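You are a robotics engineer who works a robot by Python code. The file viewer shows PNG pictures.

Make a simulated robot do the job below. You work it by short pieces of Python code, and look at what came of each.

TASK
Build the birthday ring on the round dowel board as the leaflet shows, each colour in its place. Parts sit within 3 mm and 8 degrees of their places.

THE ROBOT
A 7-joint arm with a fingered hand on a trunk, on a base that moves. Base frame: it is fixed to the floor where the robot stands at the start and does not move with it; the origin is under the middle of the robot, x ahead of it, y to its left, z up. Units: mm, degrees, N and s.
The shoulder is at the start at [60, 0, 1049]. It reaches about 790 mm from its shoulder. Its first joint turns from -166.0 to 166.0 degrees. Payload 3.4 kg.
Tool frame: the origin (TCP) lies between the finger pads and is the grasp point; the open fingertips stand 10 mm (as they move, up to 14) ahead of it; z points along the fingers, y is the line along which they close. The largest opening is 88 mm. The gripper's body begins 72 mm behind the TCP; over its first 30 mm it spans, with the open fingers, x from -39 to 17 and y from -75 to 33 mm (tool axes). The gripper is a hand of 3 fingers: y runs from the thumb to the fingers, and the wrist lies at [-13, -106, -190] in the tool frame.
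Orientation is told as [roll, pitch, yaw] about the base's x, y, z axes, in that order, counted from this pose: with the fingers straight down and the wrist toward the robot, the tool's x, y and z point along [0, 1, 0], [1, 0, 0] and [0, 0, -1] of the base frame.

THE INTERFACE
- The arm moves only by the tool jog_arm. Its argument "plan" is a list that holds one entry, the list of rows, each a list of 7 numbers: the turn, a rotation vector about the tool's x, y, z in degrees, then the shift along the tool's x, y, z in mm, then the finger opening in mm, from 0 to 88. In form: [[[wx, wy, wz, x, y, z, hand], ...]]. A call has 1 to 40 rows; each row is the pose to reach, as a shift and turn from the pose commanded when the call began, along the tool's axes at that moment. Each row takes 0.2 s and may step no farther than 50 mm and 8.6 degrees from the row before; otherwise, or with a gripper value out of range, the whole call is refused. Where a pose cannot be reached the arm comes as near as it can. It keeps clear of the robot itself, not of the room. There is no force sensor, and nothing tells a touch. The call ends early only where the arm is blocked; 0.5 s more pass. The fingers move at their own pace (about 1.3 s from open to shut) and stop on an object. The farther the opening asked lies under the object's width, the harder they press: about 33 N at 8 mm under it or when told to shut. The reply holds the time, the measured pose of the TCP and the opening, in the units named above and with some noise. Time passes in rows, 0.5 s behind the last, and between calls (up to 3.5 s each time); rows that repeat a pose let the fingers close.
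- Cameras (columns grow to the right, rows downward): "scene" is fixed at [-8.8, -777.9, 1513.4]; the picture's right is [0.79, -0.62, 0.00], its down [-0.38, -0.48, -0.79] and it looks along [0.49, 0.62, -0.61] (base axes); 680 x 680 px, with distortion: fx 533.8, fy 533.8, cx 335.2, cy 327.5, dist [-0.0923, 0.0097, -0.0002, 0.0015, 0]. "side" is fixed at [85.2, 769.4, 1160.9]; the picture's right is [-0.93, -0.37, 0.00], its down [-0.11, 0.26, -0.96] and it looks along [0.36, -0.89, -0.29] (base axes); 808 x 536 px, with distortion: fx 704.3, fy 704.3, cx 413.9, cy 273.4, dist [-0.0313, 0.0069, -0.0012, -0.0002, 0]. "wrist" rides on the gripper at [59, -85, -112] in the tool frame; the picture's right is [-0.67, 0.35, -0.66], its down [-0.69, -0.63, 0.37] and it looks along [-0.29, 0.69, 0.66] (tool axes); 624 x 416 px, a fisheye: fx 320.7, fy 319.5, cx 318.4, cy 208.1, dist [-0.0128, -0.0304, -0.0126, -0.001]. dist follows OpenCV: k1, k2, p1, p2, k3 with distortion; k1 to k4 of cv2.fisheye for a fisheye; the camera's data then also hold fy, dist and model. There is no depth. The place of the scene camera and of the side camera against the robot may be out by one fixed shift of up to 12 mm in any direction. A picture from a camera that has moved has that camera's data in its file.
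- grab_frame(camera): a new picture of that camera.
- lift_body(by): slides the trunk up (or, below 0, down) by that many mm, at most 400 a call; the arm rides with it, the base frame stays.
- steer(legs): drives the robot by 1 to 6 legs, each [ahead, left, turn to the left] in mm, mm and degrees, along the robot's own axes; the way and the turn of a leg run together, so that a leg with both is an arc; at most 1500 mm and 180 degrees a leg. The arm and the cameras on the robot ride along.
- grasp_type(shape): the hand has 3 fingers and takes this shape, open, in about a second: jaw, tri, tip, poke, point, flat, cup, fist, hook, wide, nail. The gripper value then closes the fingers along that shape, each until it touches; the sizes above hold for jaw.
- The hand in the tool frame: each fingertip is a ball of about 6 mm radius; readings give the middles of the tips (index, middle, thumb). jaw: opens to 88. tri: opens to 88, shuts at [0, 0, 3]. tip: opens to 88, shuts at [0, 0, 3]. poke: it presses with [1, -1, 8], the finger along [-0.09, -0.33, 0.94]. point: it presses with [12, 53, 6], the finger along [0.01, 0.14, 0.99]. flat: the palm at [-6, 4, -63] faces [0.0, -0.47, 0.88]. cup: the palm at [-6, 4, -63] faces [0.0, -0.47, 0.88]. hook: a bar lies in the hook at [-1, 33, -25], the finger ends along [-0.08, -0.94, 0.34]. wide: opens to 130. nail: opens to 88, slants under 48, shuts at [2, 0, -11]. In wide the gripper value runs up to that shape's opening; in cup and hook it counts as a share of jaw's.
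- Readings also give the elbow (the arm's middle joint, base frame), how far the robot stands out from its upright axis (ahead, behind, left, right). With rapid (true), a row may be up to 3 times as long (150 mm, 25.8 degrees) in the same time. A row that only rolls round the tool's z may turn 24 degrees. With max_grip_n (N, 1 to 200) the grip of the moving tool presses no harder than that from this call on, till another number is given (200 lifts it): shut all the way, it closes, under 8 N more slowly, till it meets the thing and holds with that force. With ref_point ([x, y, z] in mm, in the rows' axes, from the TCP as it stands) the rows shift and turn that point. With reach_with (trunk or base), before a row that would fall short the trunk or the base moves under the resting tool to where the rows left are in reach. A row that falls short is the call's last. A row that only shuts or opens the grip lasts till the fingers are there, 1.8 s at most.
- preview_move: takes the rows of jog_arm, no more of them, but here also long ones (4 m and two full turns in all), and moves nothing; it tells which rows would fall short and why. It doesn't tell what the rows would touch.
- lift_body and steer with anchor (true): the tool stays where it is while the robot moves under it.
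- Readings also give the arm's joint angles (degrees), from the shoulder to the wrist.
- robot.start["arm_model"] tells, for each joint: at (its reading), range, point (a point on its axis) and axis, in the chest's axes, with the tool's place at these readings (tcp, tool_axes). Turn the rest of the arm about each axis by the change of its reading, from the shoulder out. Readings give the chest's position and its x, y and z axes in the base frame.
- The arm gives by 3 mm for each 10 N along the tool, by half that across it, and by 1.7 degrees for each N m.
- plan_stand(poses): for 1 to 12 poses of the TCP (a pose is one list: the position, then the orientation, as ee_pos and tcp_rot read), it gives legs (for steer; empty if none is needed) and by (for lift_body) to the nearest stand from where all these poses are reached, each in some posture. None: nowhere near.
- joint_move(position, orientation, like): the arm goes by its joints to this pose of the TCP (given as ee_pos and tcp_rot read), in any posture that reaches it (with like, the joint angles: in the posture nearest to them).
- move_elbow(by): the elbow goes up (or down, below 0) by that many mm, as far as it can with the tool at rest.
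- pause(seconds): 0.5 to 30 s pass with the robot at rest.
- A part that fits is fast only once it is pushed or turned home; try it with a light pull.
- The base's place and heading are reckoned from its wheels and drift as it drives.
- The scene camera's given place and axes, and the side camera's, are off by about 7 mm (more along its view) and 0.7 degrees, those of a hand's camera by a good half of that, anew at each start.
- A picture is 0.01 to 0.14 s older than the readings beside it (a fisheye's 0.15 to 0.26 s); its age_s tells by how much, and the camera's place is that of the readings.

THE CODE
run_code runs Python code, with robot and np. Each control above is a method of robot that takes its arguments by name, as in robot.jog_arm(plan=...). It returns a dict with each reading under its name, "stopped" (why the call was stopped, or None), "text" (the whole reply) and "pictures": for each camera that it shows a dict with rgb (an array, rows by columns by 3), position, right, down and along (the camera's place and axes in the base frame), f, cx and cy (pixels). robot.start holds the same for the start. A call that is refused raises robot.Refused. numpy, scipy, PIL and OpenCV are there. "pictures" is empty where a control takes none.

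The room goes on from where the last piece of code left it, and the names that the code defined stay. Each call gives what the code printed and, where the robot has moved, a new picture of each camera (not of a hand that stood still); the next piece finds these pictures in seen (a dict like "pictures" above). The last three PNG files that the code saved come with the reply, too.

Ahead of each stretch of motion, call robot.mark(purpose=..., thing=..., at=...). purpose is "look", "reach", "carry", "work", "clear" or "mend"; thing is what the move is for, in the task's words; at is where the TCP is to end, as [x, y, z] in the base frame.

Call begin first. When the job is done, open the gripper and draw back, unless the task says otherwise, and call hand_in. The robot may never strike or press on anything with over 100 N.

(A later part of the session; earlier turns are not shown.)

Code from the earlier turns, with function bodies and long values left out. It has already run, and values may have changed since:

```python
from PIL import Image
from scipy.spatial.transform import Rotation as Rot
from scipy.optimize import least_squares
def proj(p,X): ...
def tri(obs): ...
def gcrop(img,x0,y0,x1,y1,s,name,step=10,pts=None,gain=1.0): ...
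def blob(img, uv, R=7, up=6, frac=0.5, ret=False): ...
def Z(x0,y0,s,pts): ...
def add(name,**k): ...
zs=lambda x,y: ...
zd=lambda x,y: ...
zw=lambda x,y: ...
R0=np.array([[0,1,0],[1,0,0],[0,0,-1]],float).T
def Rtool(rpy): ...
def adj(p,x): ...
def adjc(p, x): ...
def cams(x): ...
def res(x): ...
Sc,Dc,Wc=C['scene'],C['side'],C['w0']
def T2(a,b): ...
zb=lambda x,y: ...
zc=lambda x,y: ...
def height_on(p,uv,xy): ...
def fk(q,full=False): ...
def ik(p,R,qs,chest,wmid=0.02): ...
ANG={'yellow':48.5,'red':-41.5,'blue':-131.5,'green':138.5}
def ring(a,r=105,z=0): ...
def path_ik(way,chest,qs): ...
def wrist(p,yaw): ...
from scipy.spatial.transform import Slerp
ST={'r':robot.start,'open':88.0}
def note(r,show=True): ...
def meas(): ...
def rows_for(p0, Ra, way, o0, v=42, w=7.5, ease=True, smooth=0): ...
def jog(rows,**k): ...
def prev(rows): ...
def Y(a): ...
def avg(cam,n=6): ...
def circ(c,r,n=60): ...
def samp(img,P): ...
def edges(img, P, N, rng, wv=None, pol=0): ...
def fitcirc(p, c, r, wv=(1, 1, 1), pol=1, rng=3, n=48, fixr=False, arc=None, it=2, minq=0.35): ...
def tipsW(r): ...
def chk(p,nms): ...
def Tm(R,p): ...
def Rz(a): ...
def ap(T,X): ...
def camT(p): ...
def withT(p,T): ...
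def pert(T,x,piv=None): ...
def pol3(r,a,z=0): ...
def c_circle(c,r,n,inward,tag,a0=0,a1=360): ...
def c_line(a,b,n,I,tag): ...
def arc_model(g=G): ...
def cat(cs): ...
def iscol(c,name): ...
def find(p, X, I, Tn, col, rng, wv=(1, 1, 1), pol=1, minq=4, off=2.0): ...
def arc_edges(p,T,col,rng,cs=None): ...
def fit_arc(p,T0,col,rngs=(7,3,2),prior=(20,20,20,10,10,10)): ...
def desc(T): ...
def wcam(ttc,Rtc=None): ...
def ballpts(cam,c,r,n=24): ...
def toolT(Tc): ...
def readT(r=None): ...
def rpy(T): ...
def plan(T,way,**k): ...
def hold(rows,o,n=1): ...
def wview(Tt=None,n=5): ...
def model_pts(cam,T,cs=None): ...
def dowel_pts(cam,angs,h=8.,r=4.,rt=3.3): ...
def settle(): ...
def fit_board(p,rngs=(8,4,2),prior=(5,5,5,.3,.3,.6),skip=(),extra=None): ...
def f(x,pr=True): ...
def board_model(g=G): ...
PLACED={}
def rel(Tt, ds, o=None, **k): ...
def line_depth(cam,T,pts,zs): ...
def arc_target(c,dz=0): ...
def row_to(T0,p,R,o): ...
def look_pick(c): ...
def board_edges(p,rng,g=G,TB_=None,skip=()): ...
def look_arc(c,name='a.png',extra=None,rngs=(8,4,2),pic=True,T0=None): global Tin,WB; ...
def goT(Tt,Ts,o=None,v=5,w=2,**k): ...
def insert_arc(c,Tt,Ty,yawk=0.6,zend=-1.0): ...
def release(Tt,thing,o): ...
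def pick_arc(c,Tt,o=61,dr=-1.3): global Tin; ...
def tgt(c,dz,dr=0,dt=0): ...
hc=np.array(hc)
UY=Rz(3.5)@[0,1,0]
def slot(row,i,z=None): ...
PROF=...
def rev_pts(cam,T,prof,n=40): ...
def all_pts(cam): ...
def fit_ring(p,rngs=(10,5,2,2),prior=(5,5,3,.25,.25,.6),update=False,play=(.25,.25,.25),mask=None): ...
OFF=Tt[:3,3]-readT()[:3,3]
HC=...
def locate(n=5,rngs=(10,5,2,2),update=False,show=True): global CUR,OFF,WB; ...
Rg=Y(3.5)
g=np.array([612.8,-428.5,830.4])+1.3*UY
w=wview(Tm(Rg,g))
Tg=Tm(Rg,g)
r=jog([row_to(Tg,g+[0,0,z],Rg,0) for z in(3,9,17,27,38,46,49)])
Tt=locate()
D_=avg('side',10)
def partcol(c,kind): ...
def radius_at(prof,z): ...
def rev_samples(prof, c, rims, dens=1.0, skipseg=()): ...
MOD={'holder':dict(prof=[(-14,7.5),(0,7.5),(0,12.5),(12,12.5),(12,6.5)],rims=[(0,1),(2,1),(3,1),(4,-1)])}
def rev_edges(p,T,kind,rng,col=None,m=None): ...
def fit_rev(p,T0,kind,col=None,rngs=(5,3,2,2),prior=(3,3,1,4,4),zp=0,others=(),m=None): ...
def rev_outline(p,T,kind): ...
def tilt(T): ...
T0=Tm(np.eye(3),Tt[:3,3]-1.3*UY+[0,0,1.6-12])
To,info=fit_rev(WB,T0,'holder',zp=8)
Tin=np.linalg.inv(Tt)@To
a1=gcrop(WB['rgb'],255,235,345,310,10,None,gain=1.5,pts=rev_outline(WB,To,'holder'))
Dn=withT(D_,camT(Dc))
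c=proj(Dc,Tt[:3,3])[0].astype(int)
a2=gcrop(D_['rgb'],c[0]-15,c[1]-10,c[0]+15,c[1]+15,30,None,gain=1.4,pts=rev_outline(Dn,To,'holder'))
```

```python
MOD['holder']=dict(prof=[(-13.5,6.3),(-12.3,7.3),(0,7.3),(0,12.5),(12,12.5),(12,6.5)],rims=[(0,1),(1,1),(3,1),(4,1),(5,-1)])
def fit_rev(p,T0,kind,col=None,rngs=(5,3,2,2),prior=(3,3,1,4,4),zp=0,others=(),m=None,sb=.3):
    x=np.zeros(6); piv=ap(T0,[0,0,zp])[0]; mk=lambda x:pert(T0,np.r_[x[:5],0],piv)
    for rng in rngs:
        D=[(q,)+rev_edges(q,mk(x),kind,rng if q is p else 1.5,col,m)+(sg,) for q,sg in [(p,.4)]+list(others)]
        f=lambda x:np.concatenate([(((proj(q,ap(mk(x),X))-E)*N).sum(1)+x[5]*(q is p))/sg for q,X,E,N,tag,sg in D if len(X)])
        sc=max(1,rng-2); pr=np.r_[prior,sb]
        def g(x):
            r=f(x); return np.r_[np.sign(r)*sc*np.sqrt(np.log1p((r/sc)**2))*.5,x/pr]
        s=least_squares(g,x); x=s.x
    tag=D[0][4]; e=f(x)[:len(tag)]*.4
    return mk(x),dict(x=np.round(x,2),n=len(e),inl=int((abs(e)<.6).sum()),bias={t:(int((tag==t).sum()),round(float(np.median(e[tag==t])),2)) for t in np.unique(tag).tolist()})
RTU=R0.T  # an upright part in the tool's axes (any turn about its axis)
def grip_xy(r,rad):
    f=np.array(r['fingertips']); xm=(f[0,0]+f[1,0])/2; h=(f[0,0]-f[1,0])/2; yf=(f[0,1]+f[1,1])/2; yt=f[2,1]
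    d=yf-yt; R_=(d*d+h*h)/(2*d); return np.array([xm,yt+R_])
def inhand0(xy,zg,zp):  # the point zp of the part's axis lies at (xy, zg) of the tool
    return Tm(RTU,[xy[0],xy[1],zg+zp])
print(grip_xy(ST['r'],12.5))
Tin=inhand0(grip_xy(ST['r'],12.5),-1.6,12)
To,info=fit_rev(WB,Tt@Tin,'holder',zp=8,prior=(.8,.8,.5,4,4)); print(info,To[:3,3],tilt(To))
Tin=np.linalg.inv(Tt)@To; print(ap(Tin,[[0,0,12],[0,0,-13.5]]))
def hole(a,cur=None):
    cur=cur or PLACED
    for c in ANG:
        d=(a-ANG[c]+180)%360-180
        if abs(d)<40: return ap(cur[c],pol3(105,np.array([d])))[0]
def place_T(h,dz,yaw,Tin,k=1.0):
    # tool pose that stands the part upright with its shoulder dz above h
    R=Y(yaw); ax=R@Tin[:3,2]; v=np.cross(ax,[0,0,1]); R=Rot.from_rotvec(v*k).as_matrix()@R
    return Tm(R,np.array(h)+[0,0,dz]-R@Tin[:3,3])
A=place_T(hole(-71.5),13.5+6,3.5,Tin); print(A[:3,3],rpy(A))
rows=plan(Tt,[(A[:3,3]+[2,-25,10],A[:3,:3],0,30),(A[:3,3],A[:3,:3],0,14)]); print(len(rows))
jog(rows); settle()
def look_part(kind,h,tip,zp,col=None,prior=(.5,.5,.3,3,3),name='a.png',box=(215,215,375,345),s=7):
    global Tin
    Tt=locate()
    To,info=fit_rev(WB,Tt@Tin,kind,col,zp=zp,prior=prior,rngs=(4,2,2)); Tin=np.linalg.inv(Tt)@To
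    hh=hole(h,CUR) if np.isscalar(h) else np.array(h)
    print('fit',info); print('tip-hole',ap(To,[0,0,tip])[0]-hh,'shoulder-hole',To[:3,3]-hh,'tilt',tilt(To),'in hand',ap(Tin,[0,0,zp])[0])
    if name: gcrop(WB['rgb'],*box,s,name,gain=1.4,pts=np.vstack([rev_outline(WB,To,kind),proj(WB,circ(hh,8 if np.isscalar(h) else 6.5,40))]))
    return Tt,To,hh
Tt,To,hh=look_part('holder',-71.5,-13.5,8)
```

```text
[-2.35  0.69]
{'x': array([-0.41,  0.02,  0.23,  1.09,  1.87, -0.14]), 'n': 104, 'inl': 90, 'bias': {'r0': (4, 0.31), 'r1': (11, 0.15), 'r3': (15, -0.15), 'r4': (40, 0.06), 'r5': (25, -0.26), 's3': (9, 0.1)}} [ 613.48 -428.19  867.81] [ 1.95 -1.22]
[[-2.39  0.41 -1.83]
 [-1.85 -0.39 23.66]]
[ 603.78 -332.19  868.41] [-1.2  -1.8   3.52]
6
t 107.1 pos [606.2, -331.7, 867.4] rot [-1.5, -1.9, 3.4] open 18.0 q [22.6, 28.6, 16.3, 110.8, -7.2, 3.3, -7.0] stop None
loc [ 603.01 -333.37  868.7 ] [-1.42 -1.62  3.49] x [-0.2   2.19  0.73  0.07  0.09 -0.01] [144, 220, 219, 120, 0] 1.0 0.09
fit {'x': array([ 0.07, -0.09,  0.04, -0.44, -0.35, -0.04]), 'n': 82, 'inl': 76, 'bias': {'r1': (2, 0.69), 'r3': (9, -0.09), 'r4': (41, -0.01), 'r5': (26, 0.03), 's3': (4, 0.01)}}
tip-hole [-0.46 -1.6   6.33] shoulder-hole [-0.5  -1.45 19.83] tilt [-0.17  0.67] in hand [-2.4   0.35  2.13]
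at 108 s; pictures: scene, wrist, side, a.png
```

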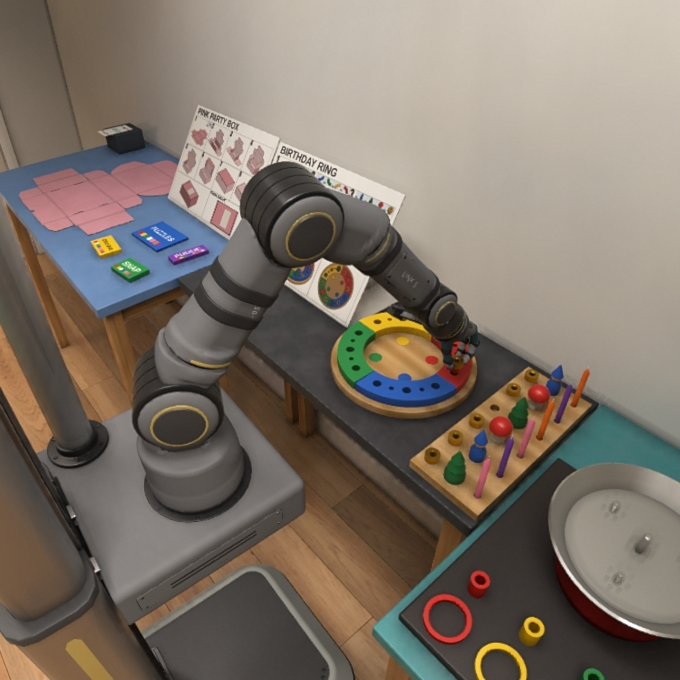

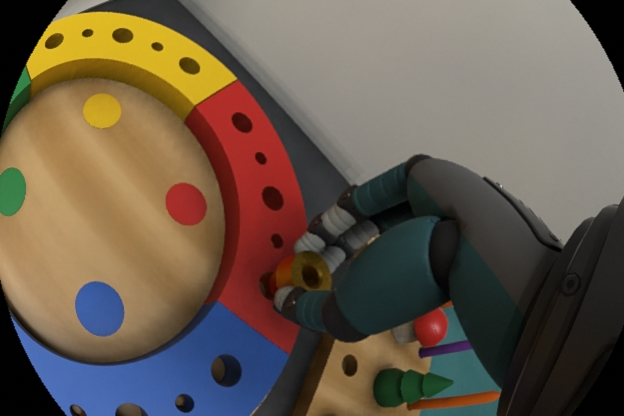

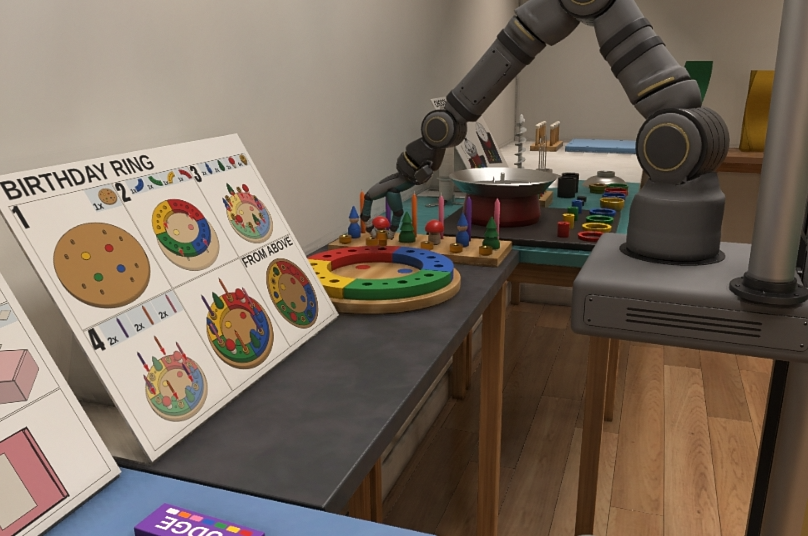

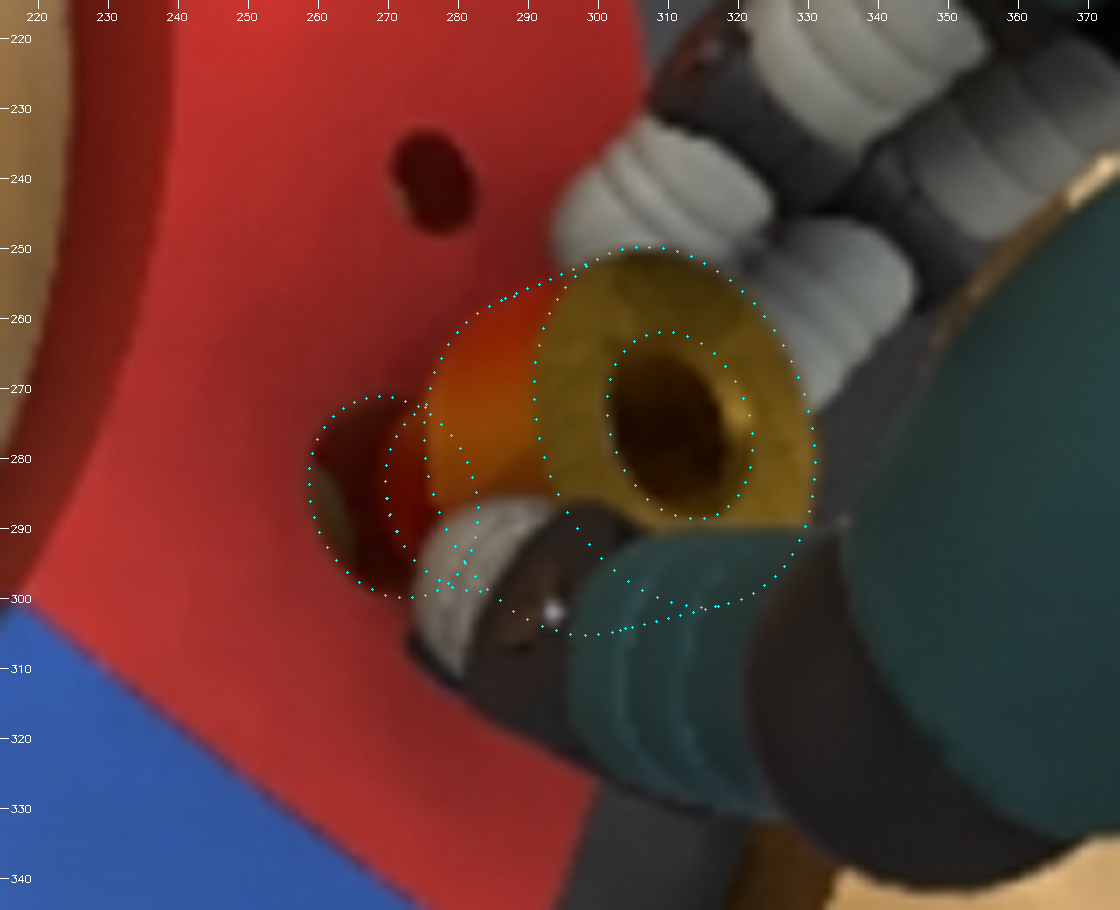

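```python
e=ap(To,[0,0,-13.5])[0]-hh; d=-e*[1,1,0]
rel(Tt,[d*.8+[0,0,-1.5],d+[0,0,-4],d+[0,0,-7],d+[0,0,-e[2]-3.5]]); settle()
Tt,To,hh=look_part('holder',-71.5,-13.5,8)
```

```text
t 108.6 pos [606.7, -329.5, 858.3] rot [-1.5, -1.8, 3.6] open 18.0 q [21.2, 29.7, 15.0, 111.0, -7.2, 2.0, -6.7] stop None
loc [ 602.92 -331.3   860.26] [-1.45 -1.64  3.48] x [-0.79  1.86  1.29  0.14  0.17  0.09] [141, 217, 203, 104, 0] 1.0 0.1
fit {'x': array([ 0.14, -0.16,  0.11, -1.41,  0.47, -0.06]), 'n': 87, 'inl': 80, 'bias': {'r0': (1, 0.24), 'r1': (3, -0.01), 'r3': (8, 0.06), 'r4': (43, -0.02), 'r5': (28, -0.09), 's3': (4, -0.02)}}
tip-hole [-0.58 -0.25 -1.97] shoulder-hole [-0.52  0.25 11.52] tilt [0.27 2.1 ] in hand [-2.57  0.48  2.03]
at 109 s; pictures: scene, wrist, side, a.png
```

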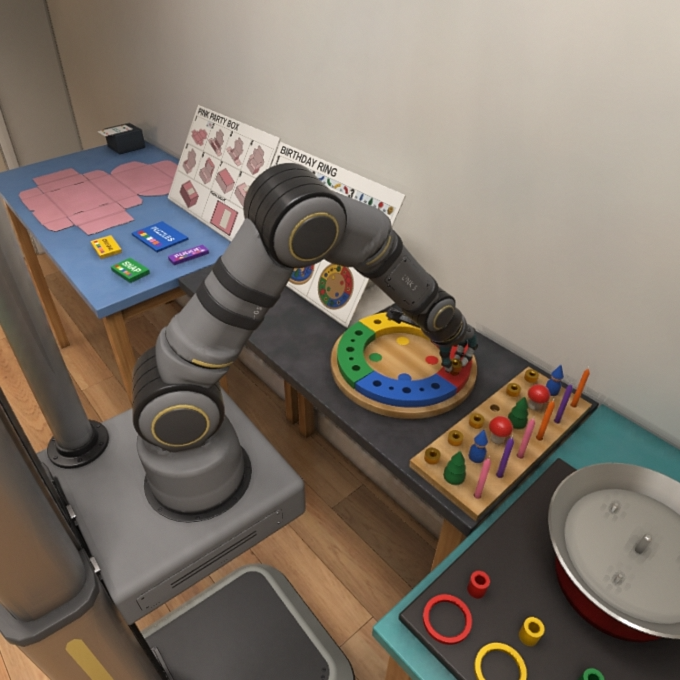

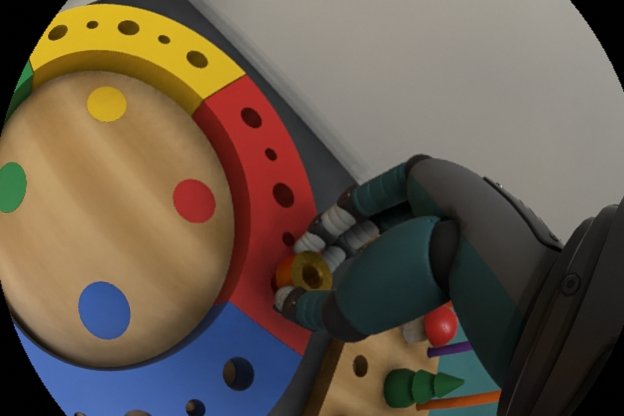

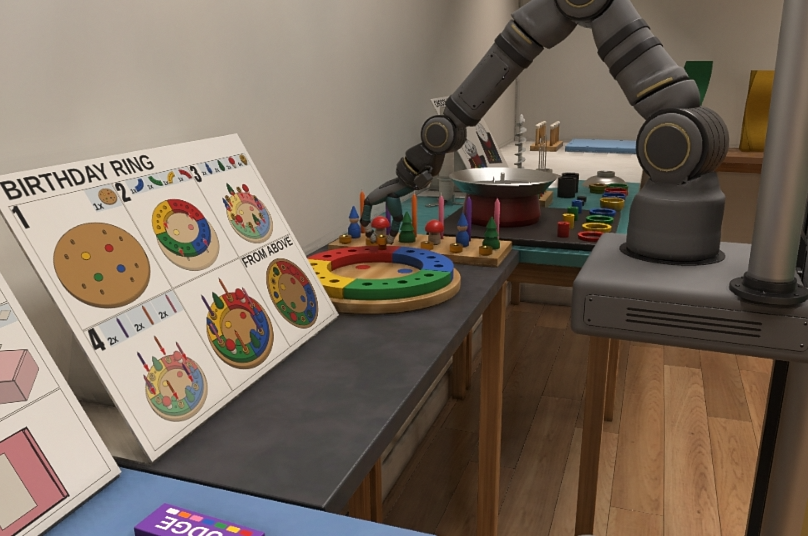

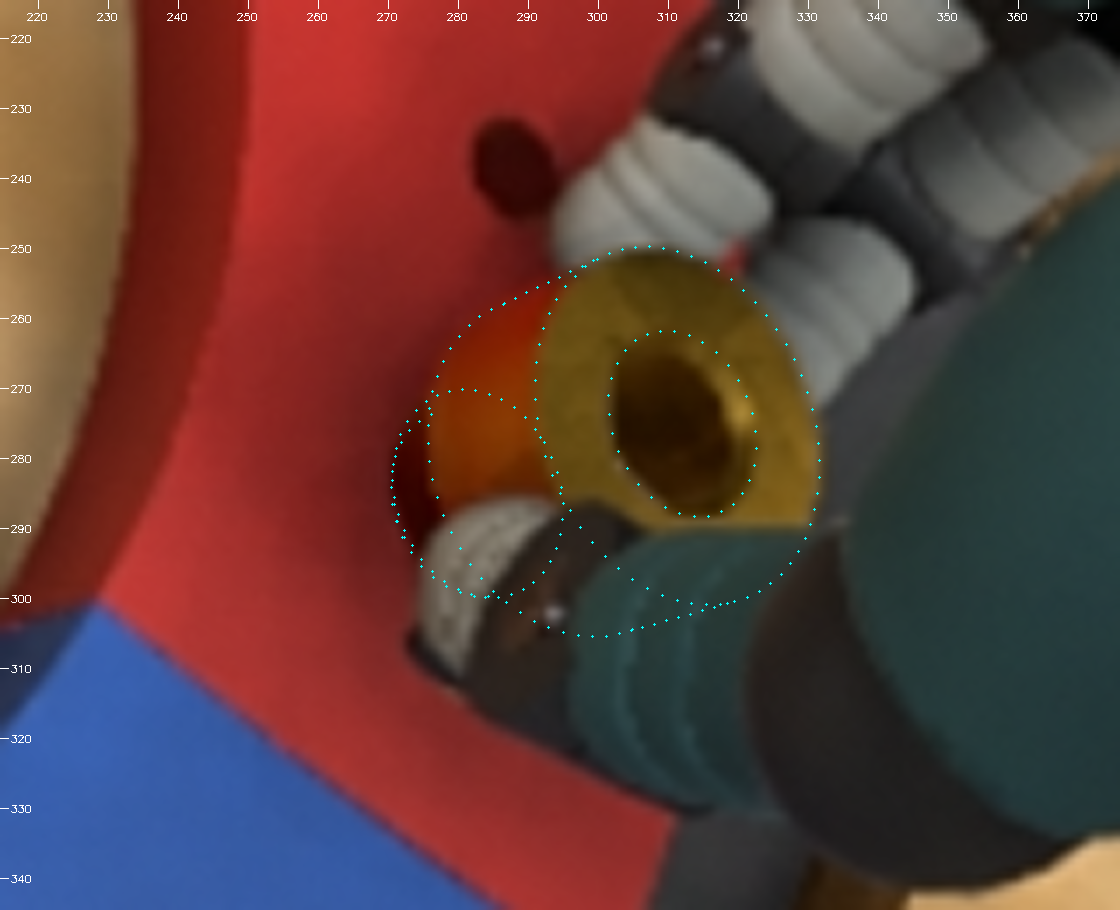

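```python
d=np.array([.5,0,0])
rel(Tt,[d+[0,0,-z] for z in(2,5,8.5,11,12.5)]); settle()
Tt,To,hh=look_part('holder',-71.5,-13.5,8,prior=(.5,.5,.5,1,1))
```

```text
t 110.6 pos [604.5, -328.0, 847.7] rot [-1.4, -1.7, 3.4] open 17.8 q [20.1, 31.4, 13.9, 110.6, -7.3, 0.6, -6.6] stop None
loc [ 603.26 -330.62  849.89] [-1.42 -1.57  3.48] x [ 1.65  1.04  1.53 -0.03  0.13  0.07] [139, 186, 189, 92, 0] 1.0 0.08
fit {'x': array([-0.18, -0.73,  0.16,  0.08,  0.09, -0.05]), 'n': 69, 'inl': 61, 'bias': {'r4': (40, -0.08), 'r5': (25, 0.14), 's3': (4, -0.03)}}
tip-hole [ -0.45  -0.25 -12.19] shoulder-hole [-0.35  0.22  1.3 ] tilt [0.43 2.01] in hand [-3.29  0.26  1.88]
at 111 s; pictures: scene, wrist, side, a.png
```

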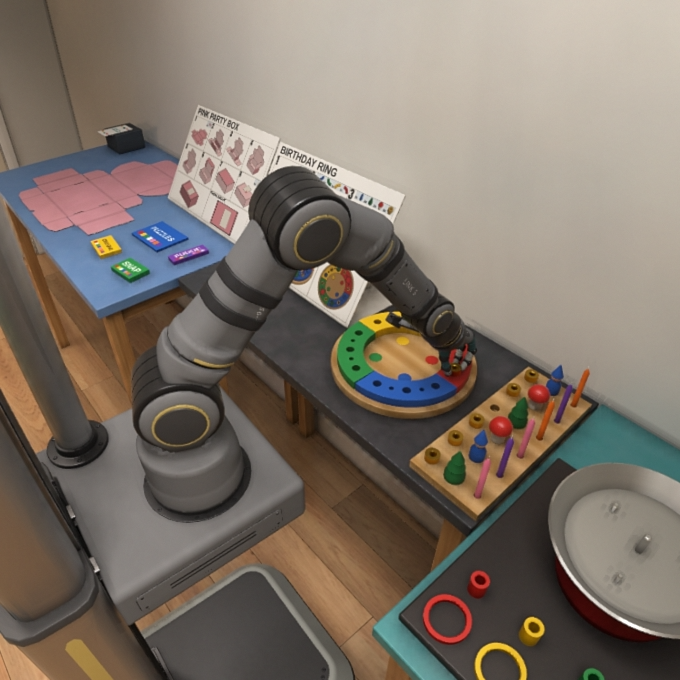

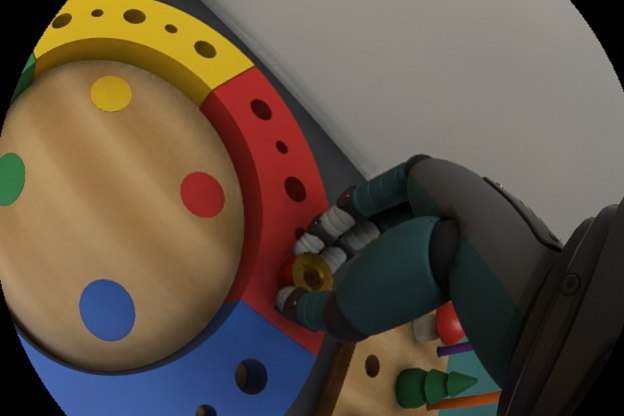

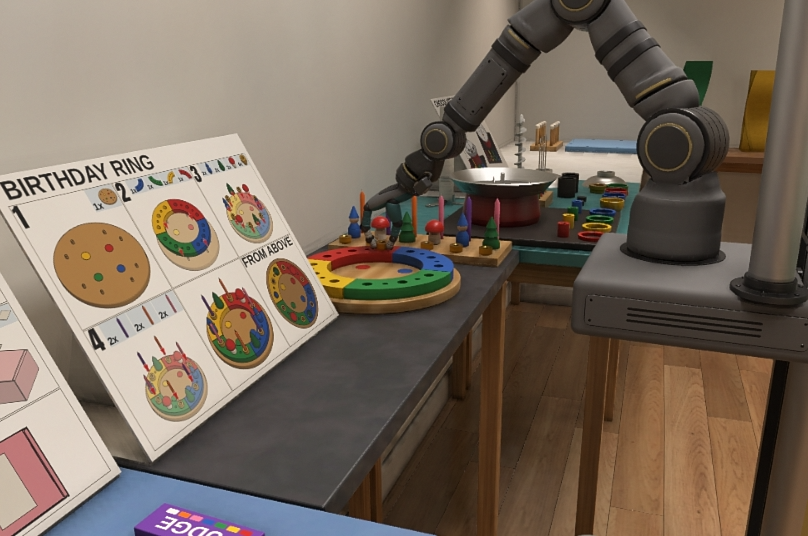

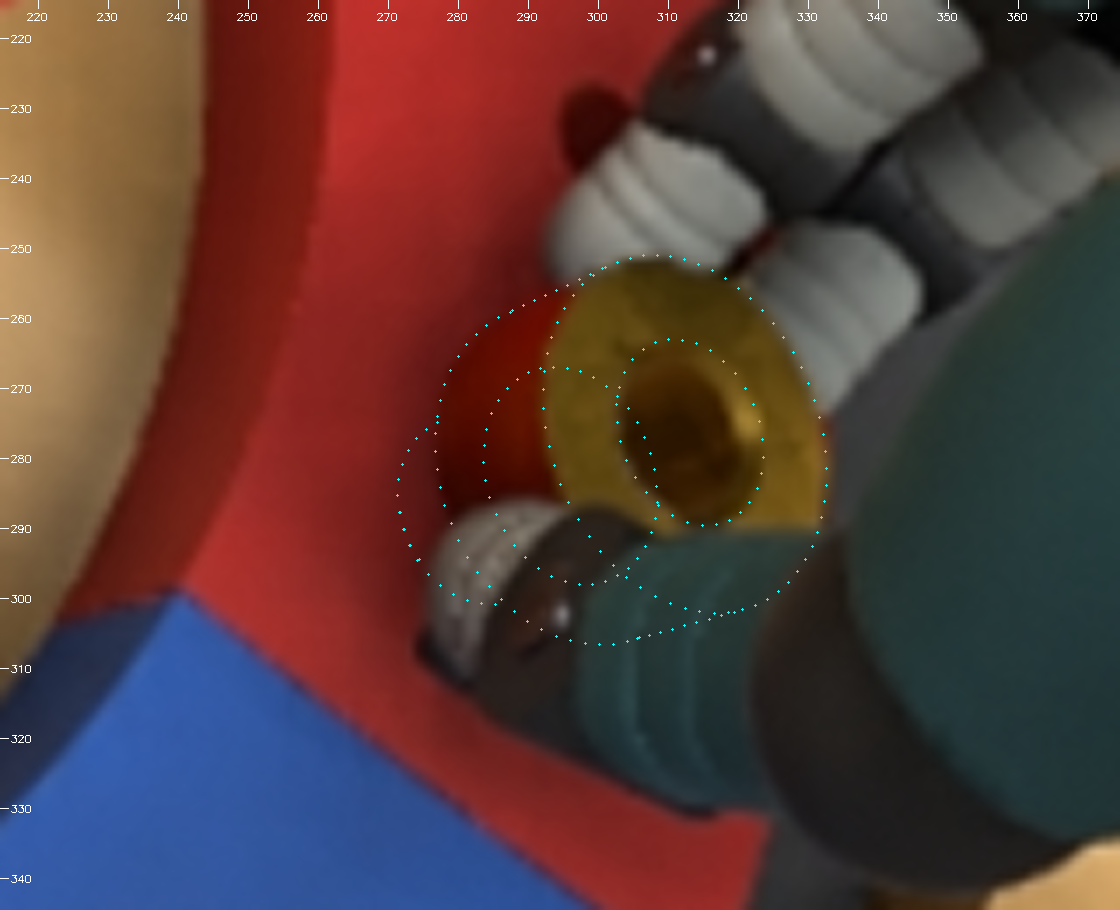

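```python
release(Tt,'candle holder',40); settle()
Tt=locate()
hh=hole(-71.5,CUR)
for zt in(12,13,14):
    print(zt,fitcirc(WB,hh+[0,0,zt],12.5,wv=None,rng=4,it=3)[0]-hh)
To,info=fit_rev(WB,Tm(np.eye(3),hh),'holder',zp=0,prior=(.5,.5,3,1,1)); print(To[:3,3]-hh,tilt(To),info)
gcrop(WB['rgb'],215,215,375,345,7,'a.png',gain=1.4,pts=rev_outline(WB,Tm(np.eye(3),hh),'holder'))
D_=avg('side',10); c=proj(Dc,hh)[0].astype(int); gcrop(D_['rgb'],c[0]-25,c[1]-25,c[0]+25,c[1]+12,20,'b.png',gain=1.4,pts=rev_outline(Dc,Tm(np.eye(3),hh),'holder'))
```

```text
t 112.8 pos [608.6, -328.3, 847.1] rot [-1.6, -1.8, 3.3] open 42.0 q [19.8, 31.7, 13.7, 110.2, -7.2, 0.6, -6.6] stop None
loc [ 606.18 -330.51  849.43] [-1.46 -1.75  3.47] x [0.37 1.25 1.16 0.13 0.16 0.17] [136, 180, 192, 83, 0] 1.0 0.09
12 [ 0.79 -0.16 12.  ]
13 [-0.02  0.41 13.  ]
14 [-0.84  0.99 14.  ]
[0.27 0.07 0.65] [0.31 0.47] {'x': array([ 0.27,  0.07,  0.65, -0.47,  0.31, -0.05]), 'n': 121, 'inl': 106, 'bias': {'r1': (2, -0.61), 'r3': (13, -0.14), 'r4': (62, 0.02), 'r5': (31, 0.07), 's3': (13, -0.07)}}
at 113 s; pictures: scene, wrist, side, a.png, b.png
```

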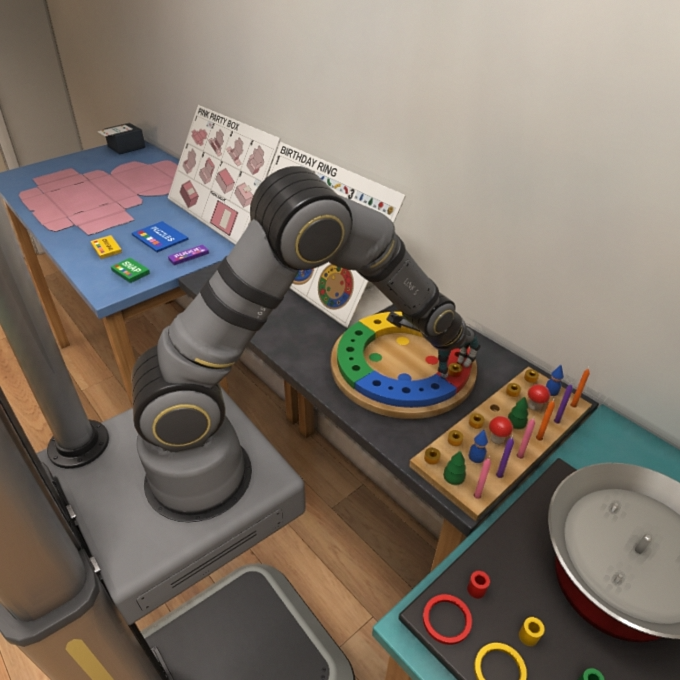

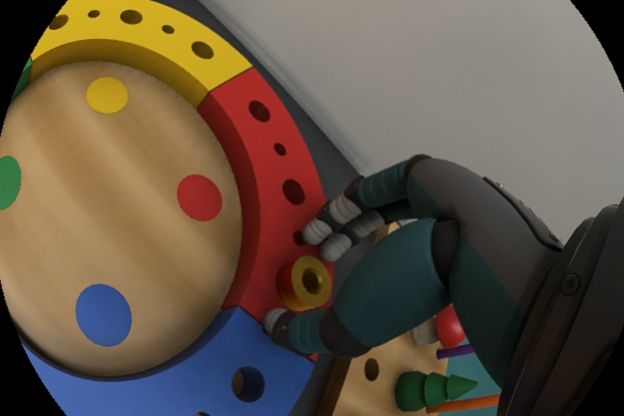

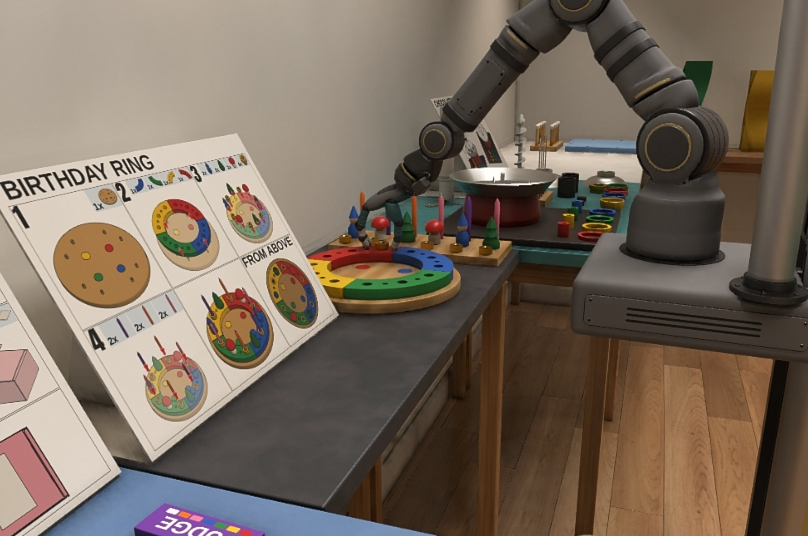

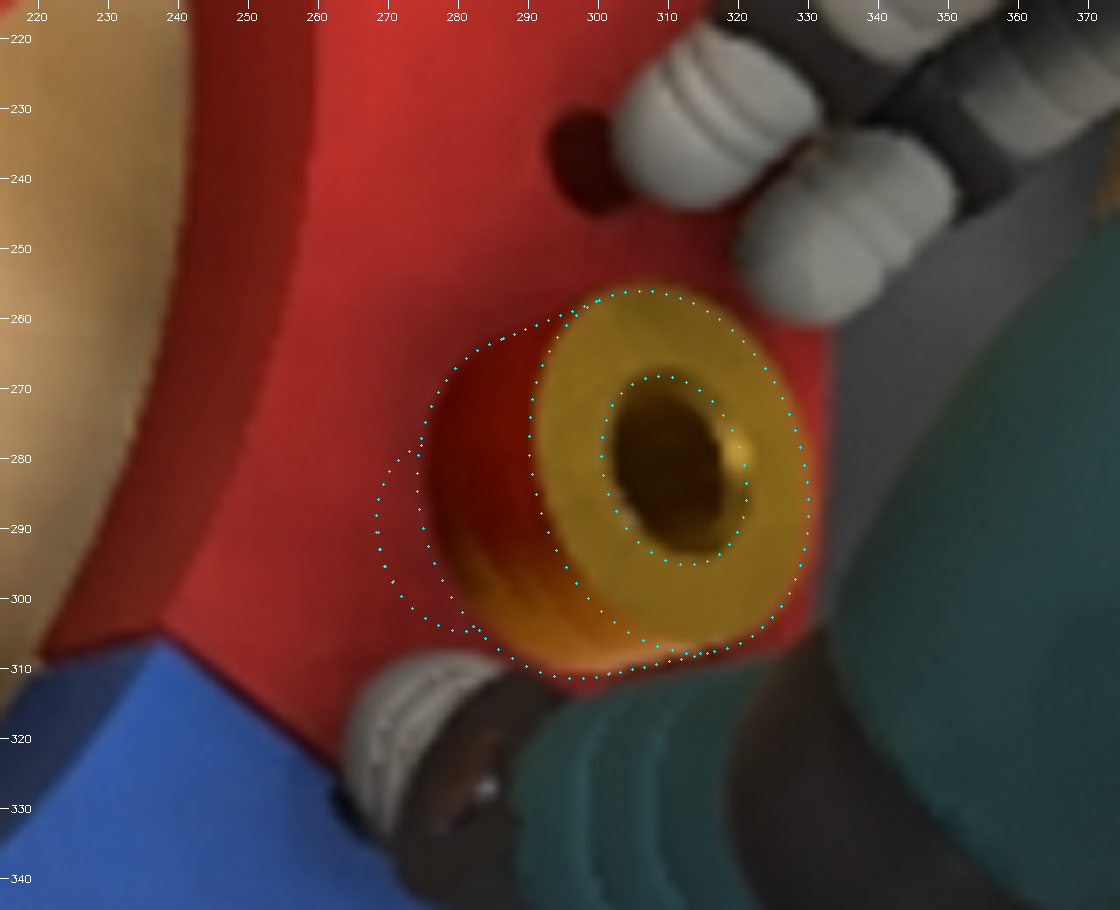

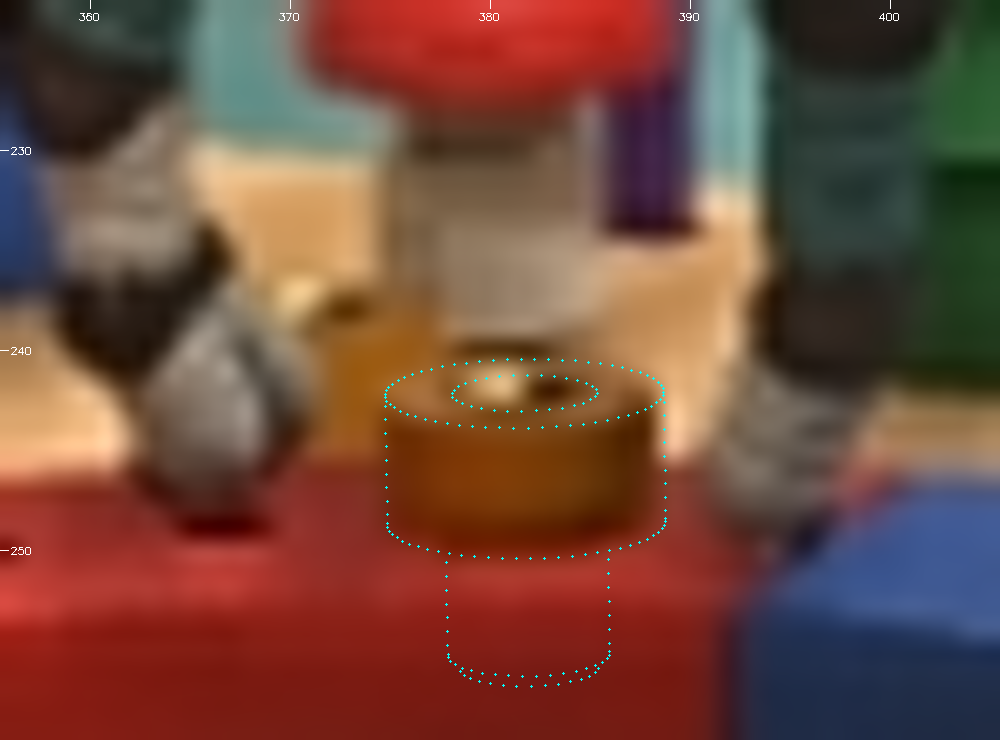

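```python
HOLD={-71.5:hh+[.4,0,0]}
CMD=Tt.copy()
_jog0=jog
def jog(rows,**k):
    global CMD
    r=_jog0(rows,**k); q=np.array(rows[-1]); CMD=CMD@Tm(Rot.from_rotvec(q[:3],degrees=True).as_matrix(),q[3:6])
    if r['stopped']: raise RuntimeError('stopped: %s'%r['stopped'])
    return r
OFF=np.array([-2.4,-2.2,2.0])
_loc0=locate
def locate(**k):
    Tt=_loc0(**k); print('   actual-cmd',Tt[:3,3]-CMD[:3,3],'actual-read',Tt[:3,3]-readT()[:3,3]); return Tt
def go(Tt,way,**k):
    rows=plan(Tt,way); t=prev(rows)
    if 'every row is in reach' not in t: raise RuntimeError(t)
    return jog(rows,**k)
def reach_holder(Tt,i,zs=874):
    g=HC[i]+1.8*UY; p=Tt[:3,3]; Rg=Y(3.5)
    robot.mark(purpose='reach',thing='candle holder',at=[float(g[0]),float(g[1]),830.5])
    go(Tt,[(np.r_[p[:2],zs-6],Tt[:3,:3],42,16),(np.r_[p[:2]*.8+g[:2]*.2,zs+4],Rz(0)@Slerp([0,1],Rot.from_matrix([Tt[:3,:3],Rg]))(.25).as_matrix(),42),(np.r_[g[:2]+[0,12],zs-8],Rg,42),(np.r_[g[:2],848],Rg,42,16),(np.r_[g[:2],841],Rg,42,10)])
    settle(); Tt=locate(); o=fitcirc(WB,HC[i],12.5,wv=None,rng=4,it=3); print(o)
    if o and o[3]>.5 and abs(o[1]-12.45)<.3: HC[i]=o[0]
    return Tt
Tt=reach_holder(Tt,4)
```

```text
t 115.2 pos [668.1, -420.6, 836.3] rot [0.2, -0.2, 3.5] open 42.1 q [37.1, 49.9, 25.9, 84.0, -10.0, 15.4, -19.6] stop None
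loc [ 666.41 -423.23  837.58] [ 0.18 -0.19  3.6 ] x [ 0.51 -0.23 -0.62 -0.02  0.01  0.1 ] [71, 0, 213, 6, 0] 0.97 0.11
   actual-cmd [-1.38 -0.23 -3.42] actual-read [-1.89 -2.43  1.38]
(array([ 668.32, -424.84,  832.  ]), np.float64(12.468242573360788), 0.12809653686956413, 0.8541666666666666)
at 116 s; pictures: scene, wrist, side
```

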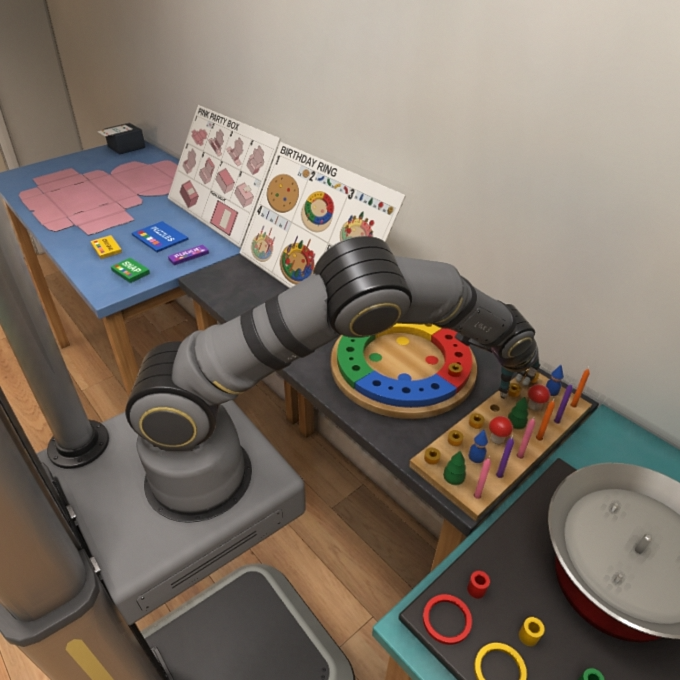

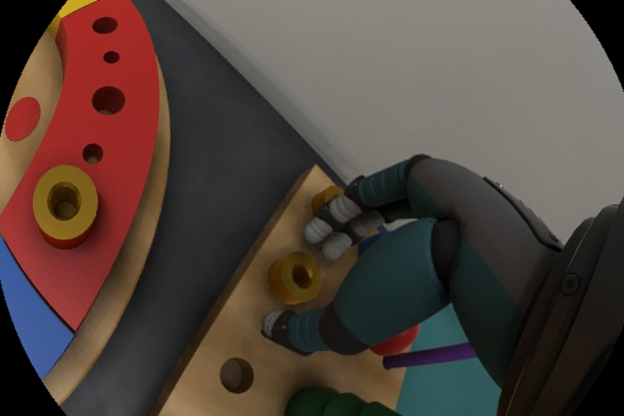

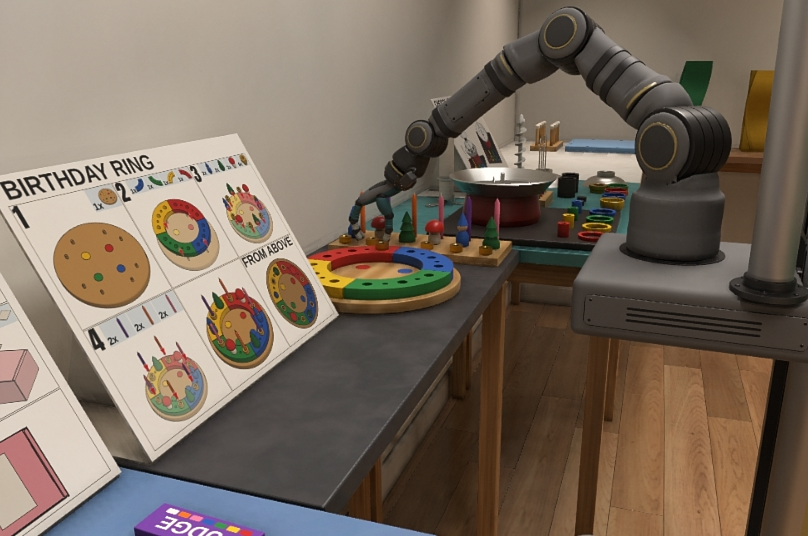

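```python
def grip_part(Tt,kind,base,zg,rad,o_pre,zp,yaw=3.5,force=14,col=None,dx=1.9):
    # base: the part's shoulder on its axis; zg: height of the TCP
    global Tin
    Rg=Y(yaw); g=np.r_[np.array(base)[:2]+dx*Rg[:2,0],zg]; p=Tt[:3,3]; n=max(1,int(np.ceil((p[2]-zg)/7)))
    rows=[row_to(Tt,np.r_[g[:2],p[2]+(zg-p[2])*(k+1)/n],Rg,o_pre) for k in range(n)]+[row_to(Tt,g,Rg,0)]
    r=jog(rows,max_grip_n=force); Tt=locate()
    xy=grip_xy(r,rad); Tin=inhand0(xy,Tt[2,3]-base[2]-zp,zp)
    To,info=fit_rev(WB,Tt@Tin,kind,col,zp=zp,prior=(.8,.8,.4,1.2,1.2)); Tin=np.linalg.inv(Tt)@To
    print('grip',r['fingertips'],xy,'fit',info['x'],info['n'],info['inl'],'in hand',ap(Tin,[0,0,zp])[0],'vs base',To[:3,3]-base)
    return Tt
def carry_part(Tt,thing,h,tip,yaw,zc,up=24,vias=(),hover=6):
    p=Tt[:3,3]; R=Tt[:3,:3]; A=place_T(h,-tip+hover,yaw,Tin,k=0); a=A[:3,3]
    robot.mark(purpose='carry',thing=thing,at=[*map(float,a+[0,0,tip-hover])])
    q=vias[0][0] if vias else a; u=(np.array(q[:2])-p[:2]); u/=np.linalg.norm(u)
    q=vias[-1][0] if vias else p; v=(a[:2]-np.array(q[:2])); v/=np.linalg.norm(v)
    way=[(p+[0,0,up],R,0,9),(np.r_[p[:2]+8*u,zc],R,0,22)]+[(np.array(q,float),Y(y),0) for q,y in vias]+[(np.r_[a[:2]-12*v,max(zc,a[2]+6)],A[:3,:3],0),(a+[0,0,4],A[:3,:3],0,14),(a,A[:3,:3],0,8)]
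    go(Tt,way); settle()
Tt=grip_part(Tt,'holder',HC[4]-[0,0,12],830.6,12.5,38,8)
carry_part(Tt,'candle holder',hole(48.5),-13.5,3.5,880)
Tt,To,hh=look_part('holder',48.5,-13.5,8,prior=(.5,.5,.3,1,1))
```

```text
t 117.8 pos [670.1, -419.7, 828.6] rot [-0.2, 0.2, 3.5] open 16.6 q [35.8, 51.2, 24.8, 82.9, -10.3, 15.1, -19.2] stop None
loc [ 668.49 -423.18  829.8 ] [-0.23  0.18  3.57] x [ 0.79 -1.28 -0.8  -0.03 -0.02  0.07] [66, 0, 203, 5, 0] 0.97 0.13
   actual-cmd [-1.07 -0.43 -4.22] actual-read [-1.61 -3.48  1.2 ]
grip [[5.3, 13.3, 2.7], [-10.2, 13.7, 2.8], [-0.2, -15.5, 2.5]] [-2.45  0.04] fit [ 0.24  0.2  -0.05  0.47  1.19  0.06] 100 86 in hand [-2.27  0.29  1.85] vs base [ 0.4  -0.56 -0.04]
t 121.4 pos [645.3, -151.5, 868.0] rot [0.1, -0.2, 3.5] open 16.2 q [-22.6, 37.5, -9.0, 93.8, -13.7, 13.1, 26.9] stop None
loc [ 642.66 -153.45  869.72] [ 0.22 -0.03  3.45] x [-0.24  0.35 -0.28  0.11  0.18 -0.05] [105, 149, 139, 0, 23] 0.99 0.12
   actual-cmd [-0.2   0.17 -2.88] actual-read [-2.64 -1.85  1.72]
fit {'x': array([-0.84, -0.9 ,  0.  ,  0.8 ,  0.72, -0.09]), 'n': 108, 'inl': 90, 'bias': {'r0': (4, 0.6), 'r1': (11, 0.4), 'r3': (17, -0.06), 'r4': (41, 0.03), 'r5': (26, -0.06), 's3': (9, -0.2)}}
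tip-hole [0.3  0.12 7.58] shoulder-hole [ 0.75 -0.24 21.07] tilt [ 1.89 -1.49] in hand [-3.11 -0.61  1.84]
at 122 s; pictures: scene, wrist, side, a.png
```

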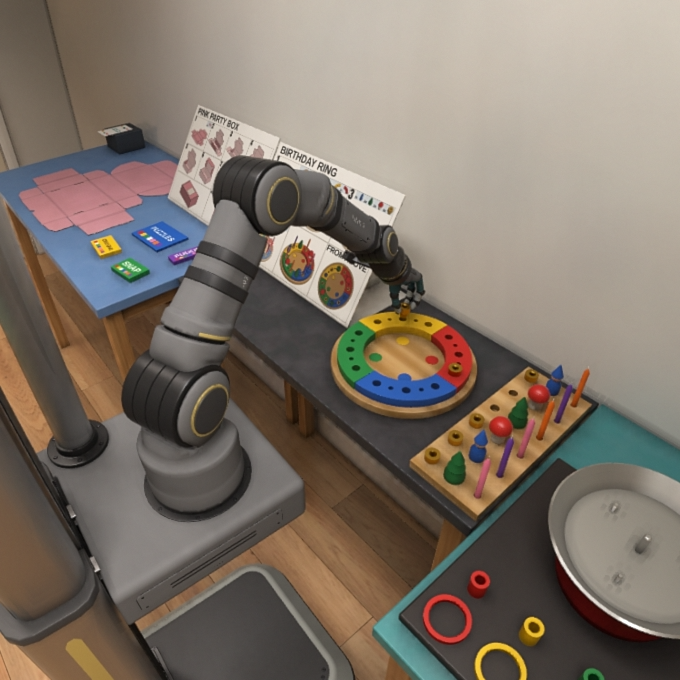

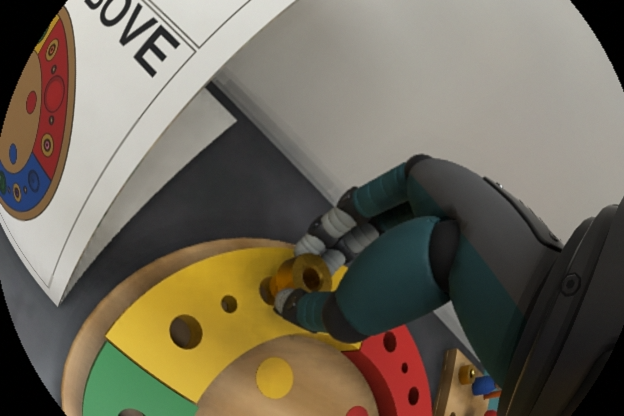

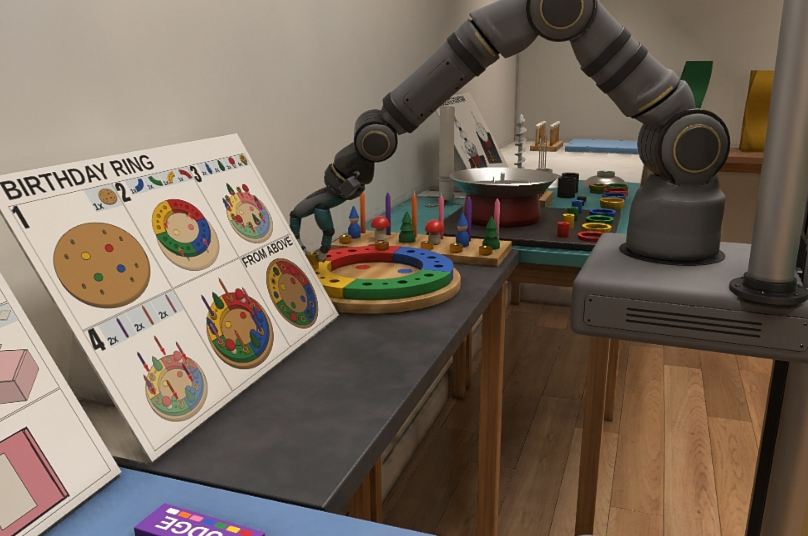

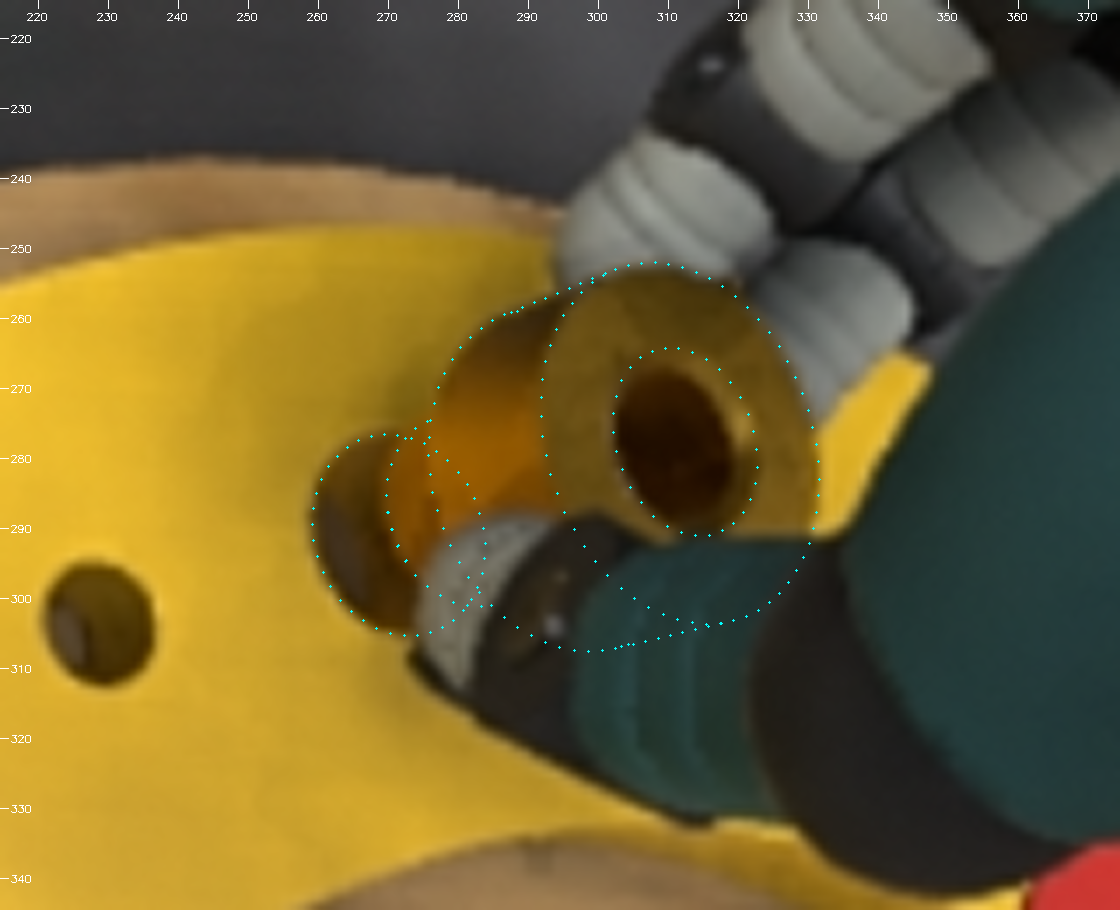

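```python
MOD['holder']=dict(prof=[(-14,6.3),(-12.8,7.3),(0,7.3),(0,12.5),(12.5,12.5),(12.5,6.5)],rims=[(0,1),(1,1),(3,1),(4,1),(5,-1)])
Tin=Tm(RTU,ap(Tin,[0,0,8])[0]+[0,0,8.5])
Tt,To,hh=look_part('holder',48.5,-14,8,prior=(.5,.5,.3,1,1),name=None)
DEV=[np.array(v) for v in[(-1.38,-.23,-3.42),(-1.07,-.43,-4.22),(-.2,.17,-2.88)]]
def expect(Tt,k=.35):  # the share of the present deviation that the next call is expected to shed
    return k*(np.mean(DEV[-8:],0)-(Tt[:3,3]-CMD[:3,3]))
def enter(Tt,To,hh,tip,depth=4.5):
    e=ap(To,[0,0,tip])[0]-hh+expect(Tt); d=-e*[1,1,0]; z=-e[2]-depth
    rel(Tt,[d*.8+[0,0,min(0,max(z*.12,4-e[2]))],d+[0,0,min(0,2.5-e[2])],d+[0,0,-e[2]-.5],d+[0,0,z*.5+(-e[2]-.5)*.5],d+[0,0,z]]); settle()
enter(Tt,To,hh,-14)
Tt,To,hh=look_part('holder',48.5,-14,8,prior=(.5,.5,.5,1,1))
```

```text
loc [ 642.64 -153.45  869.73] [ 0.23 -0.03  3.45] x [-0.26  0.35 -0.27  0.12  0.17 -0.05] [105, 149, 139, 0, 23] 0.99 0.13
   actual-cmd [-0.22  0.17 -2.87] actual-read [-2.66 -1.85  1.73]
fit {'x': array([ 0.11, -0.1 , -0.05,  0.92,  0.82,  0.03]), 'n': 108, 'inl': 94, 'bias': {'r0': (3, 0.21), 'r1': (12, 0.11), 'r3': (17, -0.24), 'r4': (41, -0.08), 'r5': (25, 0.26), 's3': (10, -0.05)}}
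tip-hole [ 0.81 -0.1   6.53] shoulder-hole [ 1.   -0.38 20.53] tilt [ 0.8  -1.15] in hand [-3.22 -0.51  2.39]
t 123.2 pos [642.9, -152.2, 859.5] rot [0.1, -0.3, 3.5] open 16.2 q [-23.1, 38.4, -9.6, 94.5, -13.8, 11.5, 27.4] stop None
loc [ 640.83 -154.1   860.29] [ 0.24 -0.13  3.46] x [ 0.43  0.4  -1.01  0.14  0.08 -0.04] [108, 138, 139, 0, 21] 0.97 0.12
   actual-cmd [-1.45 -0.66 -1.5 ] actual-read [-1.97 -1.8   0.99]
fit {'x': array([ 0.47, -0.01,  0.04,  0.06, -0.06,  0.08]), 'n': 108, 'inl': 89, 'bias': {'r0': (3, -0.02), 'r1': (12, 0.5), 'r3': (17, -0.43), 'r4': (41, -0.02), 'r5': (25, 0.1), 's3': (10, 0.14)}}
tip-hole [-0.45 -0.72 -2.87] shoulder-hole [-0.3  -1.02 11.13] tilt [ 0.64 -1.23] in hand [-3.26 -0.04  2.35]
at 124 s; pictures: scene, wrist, side, a.png
```

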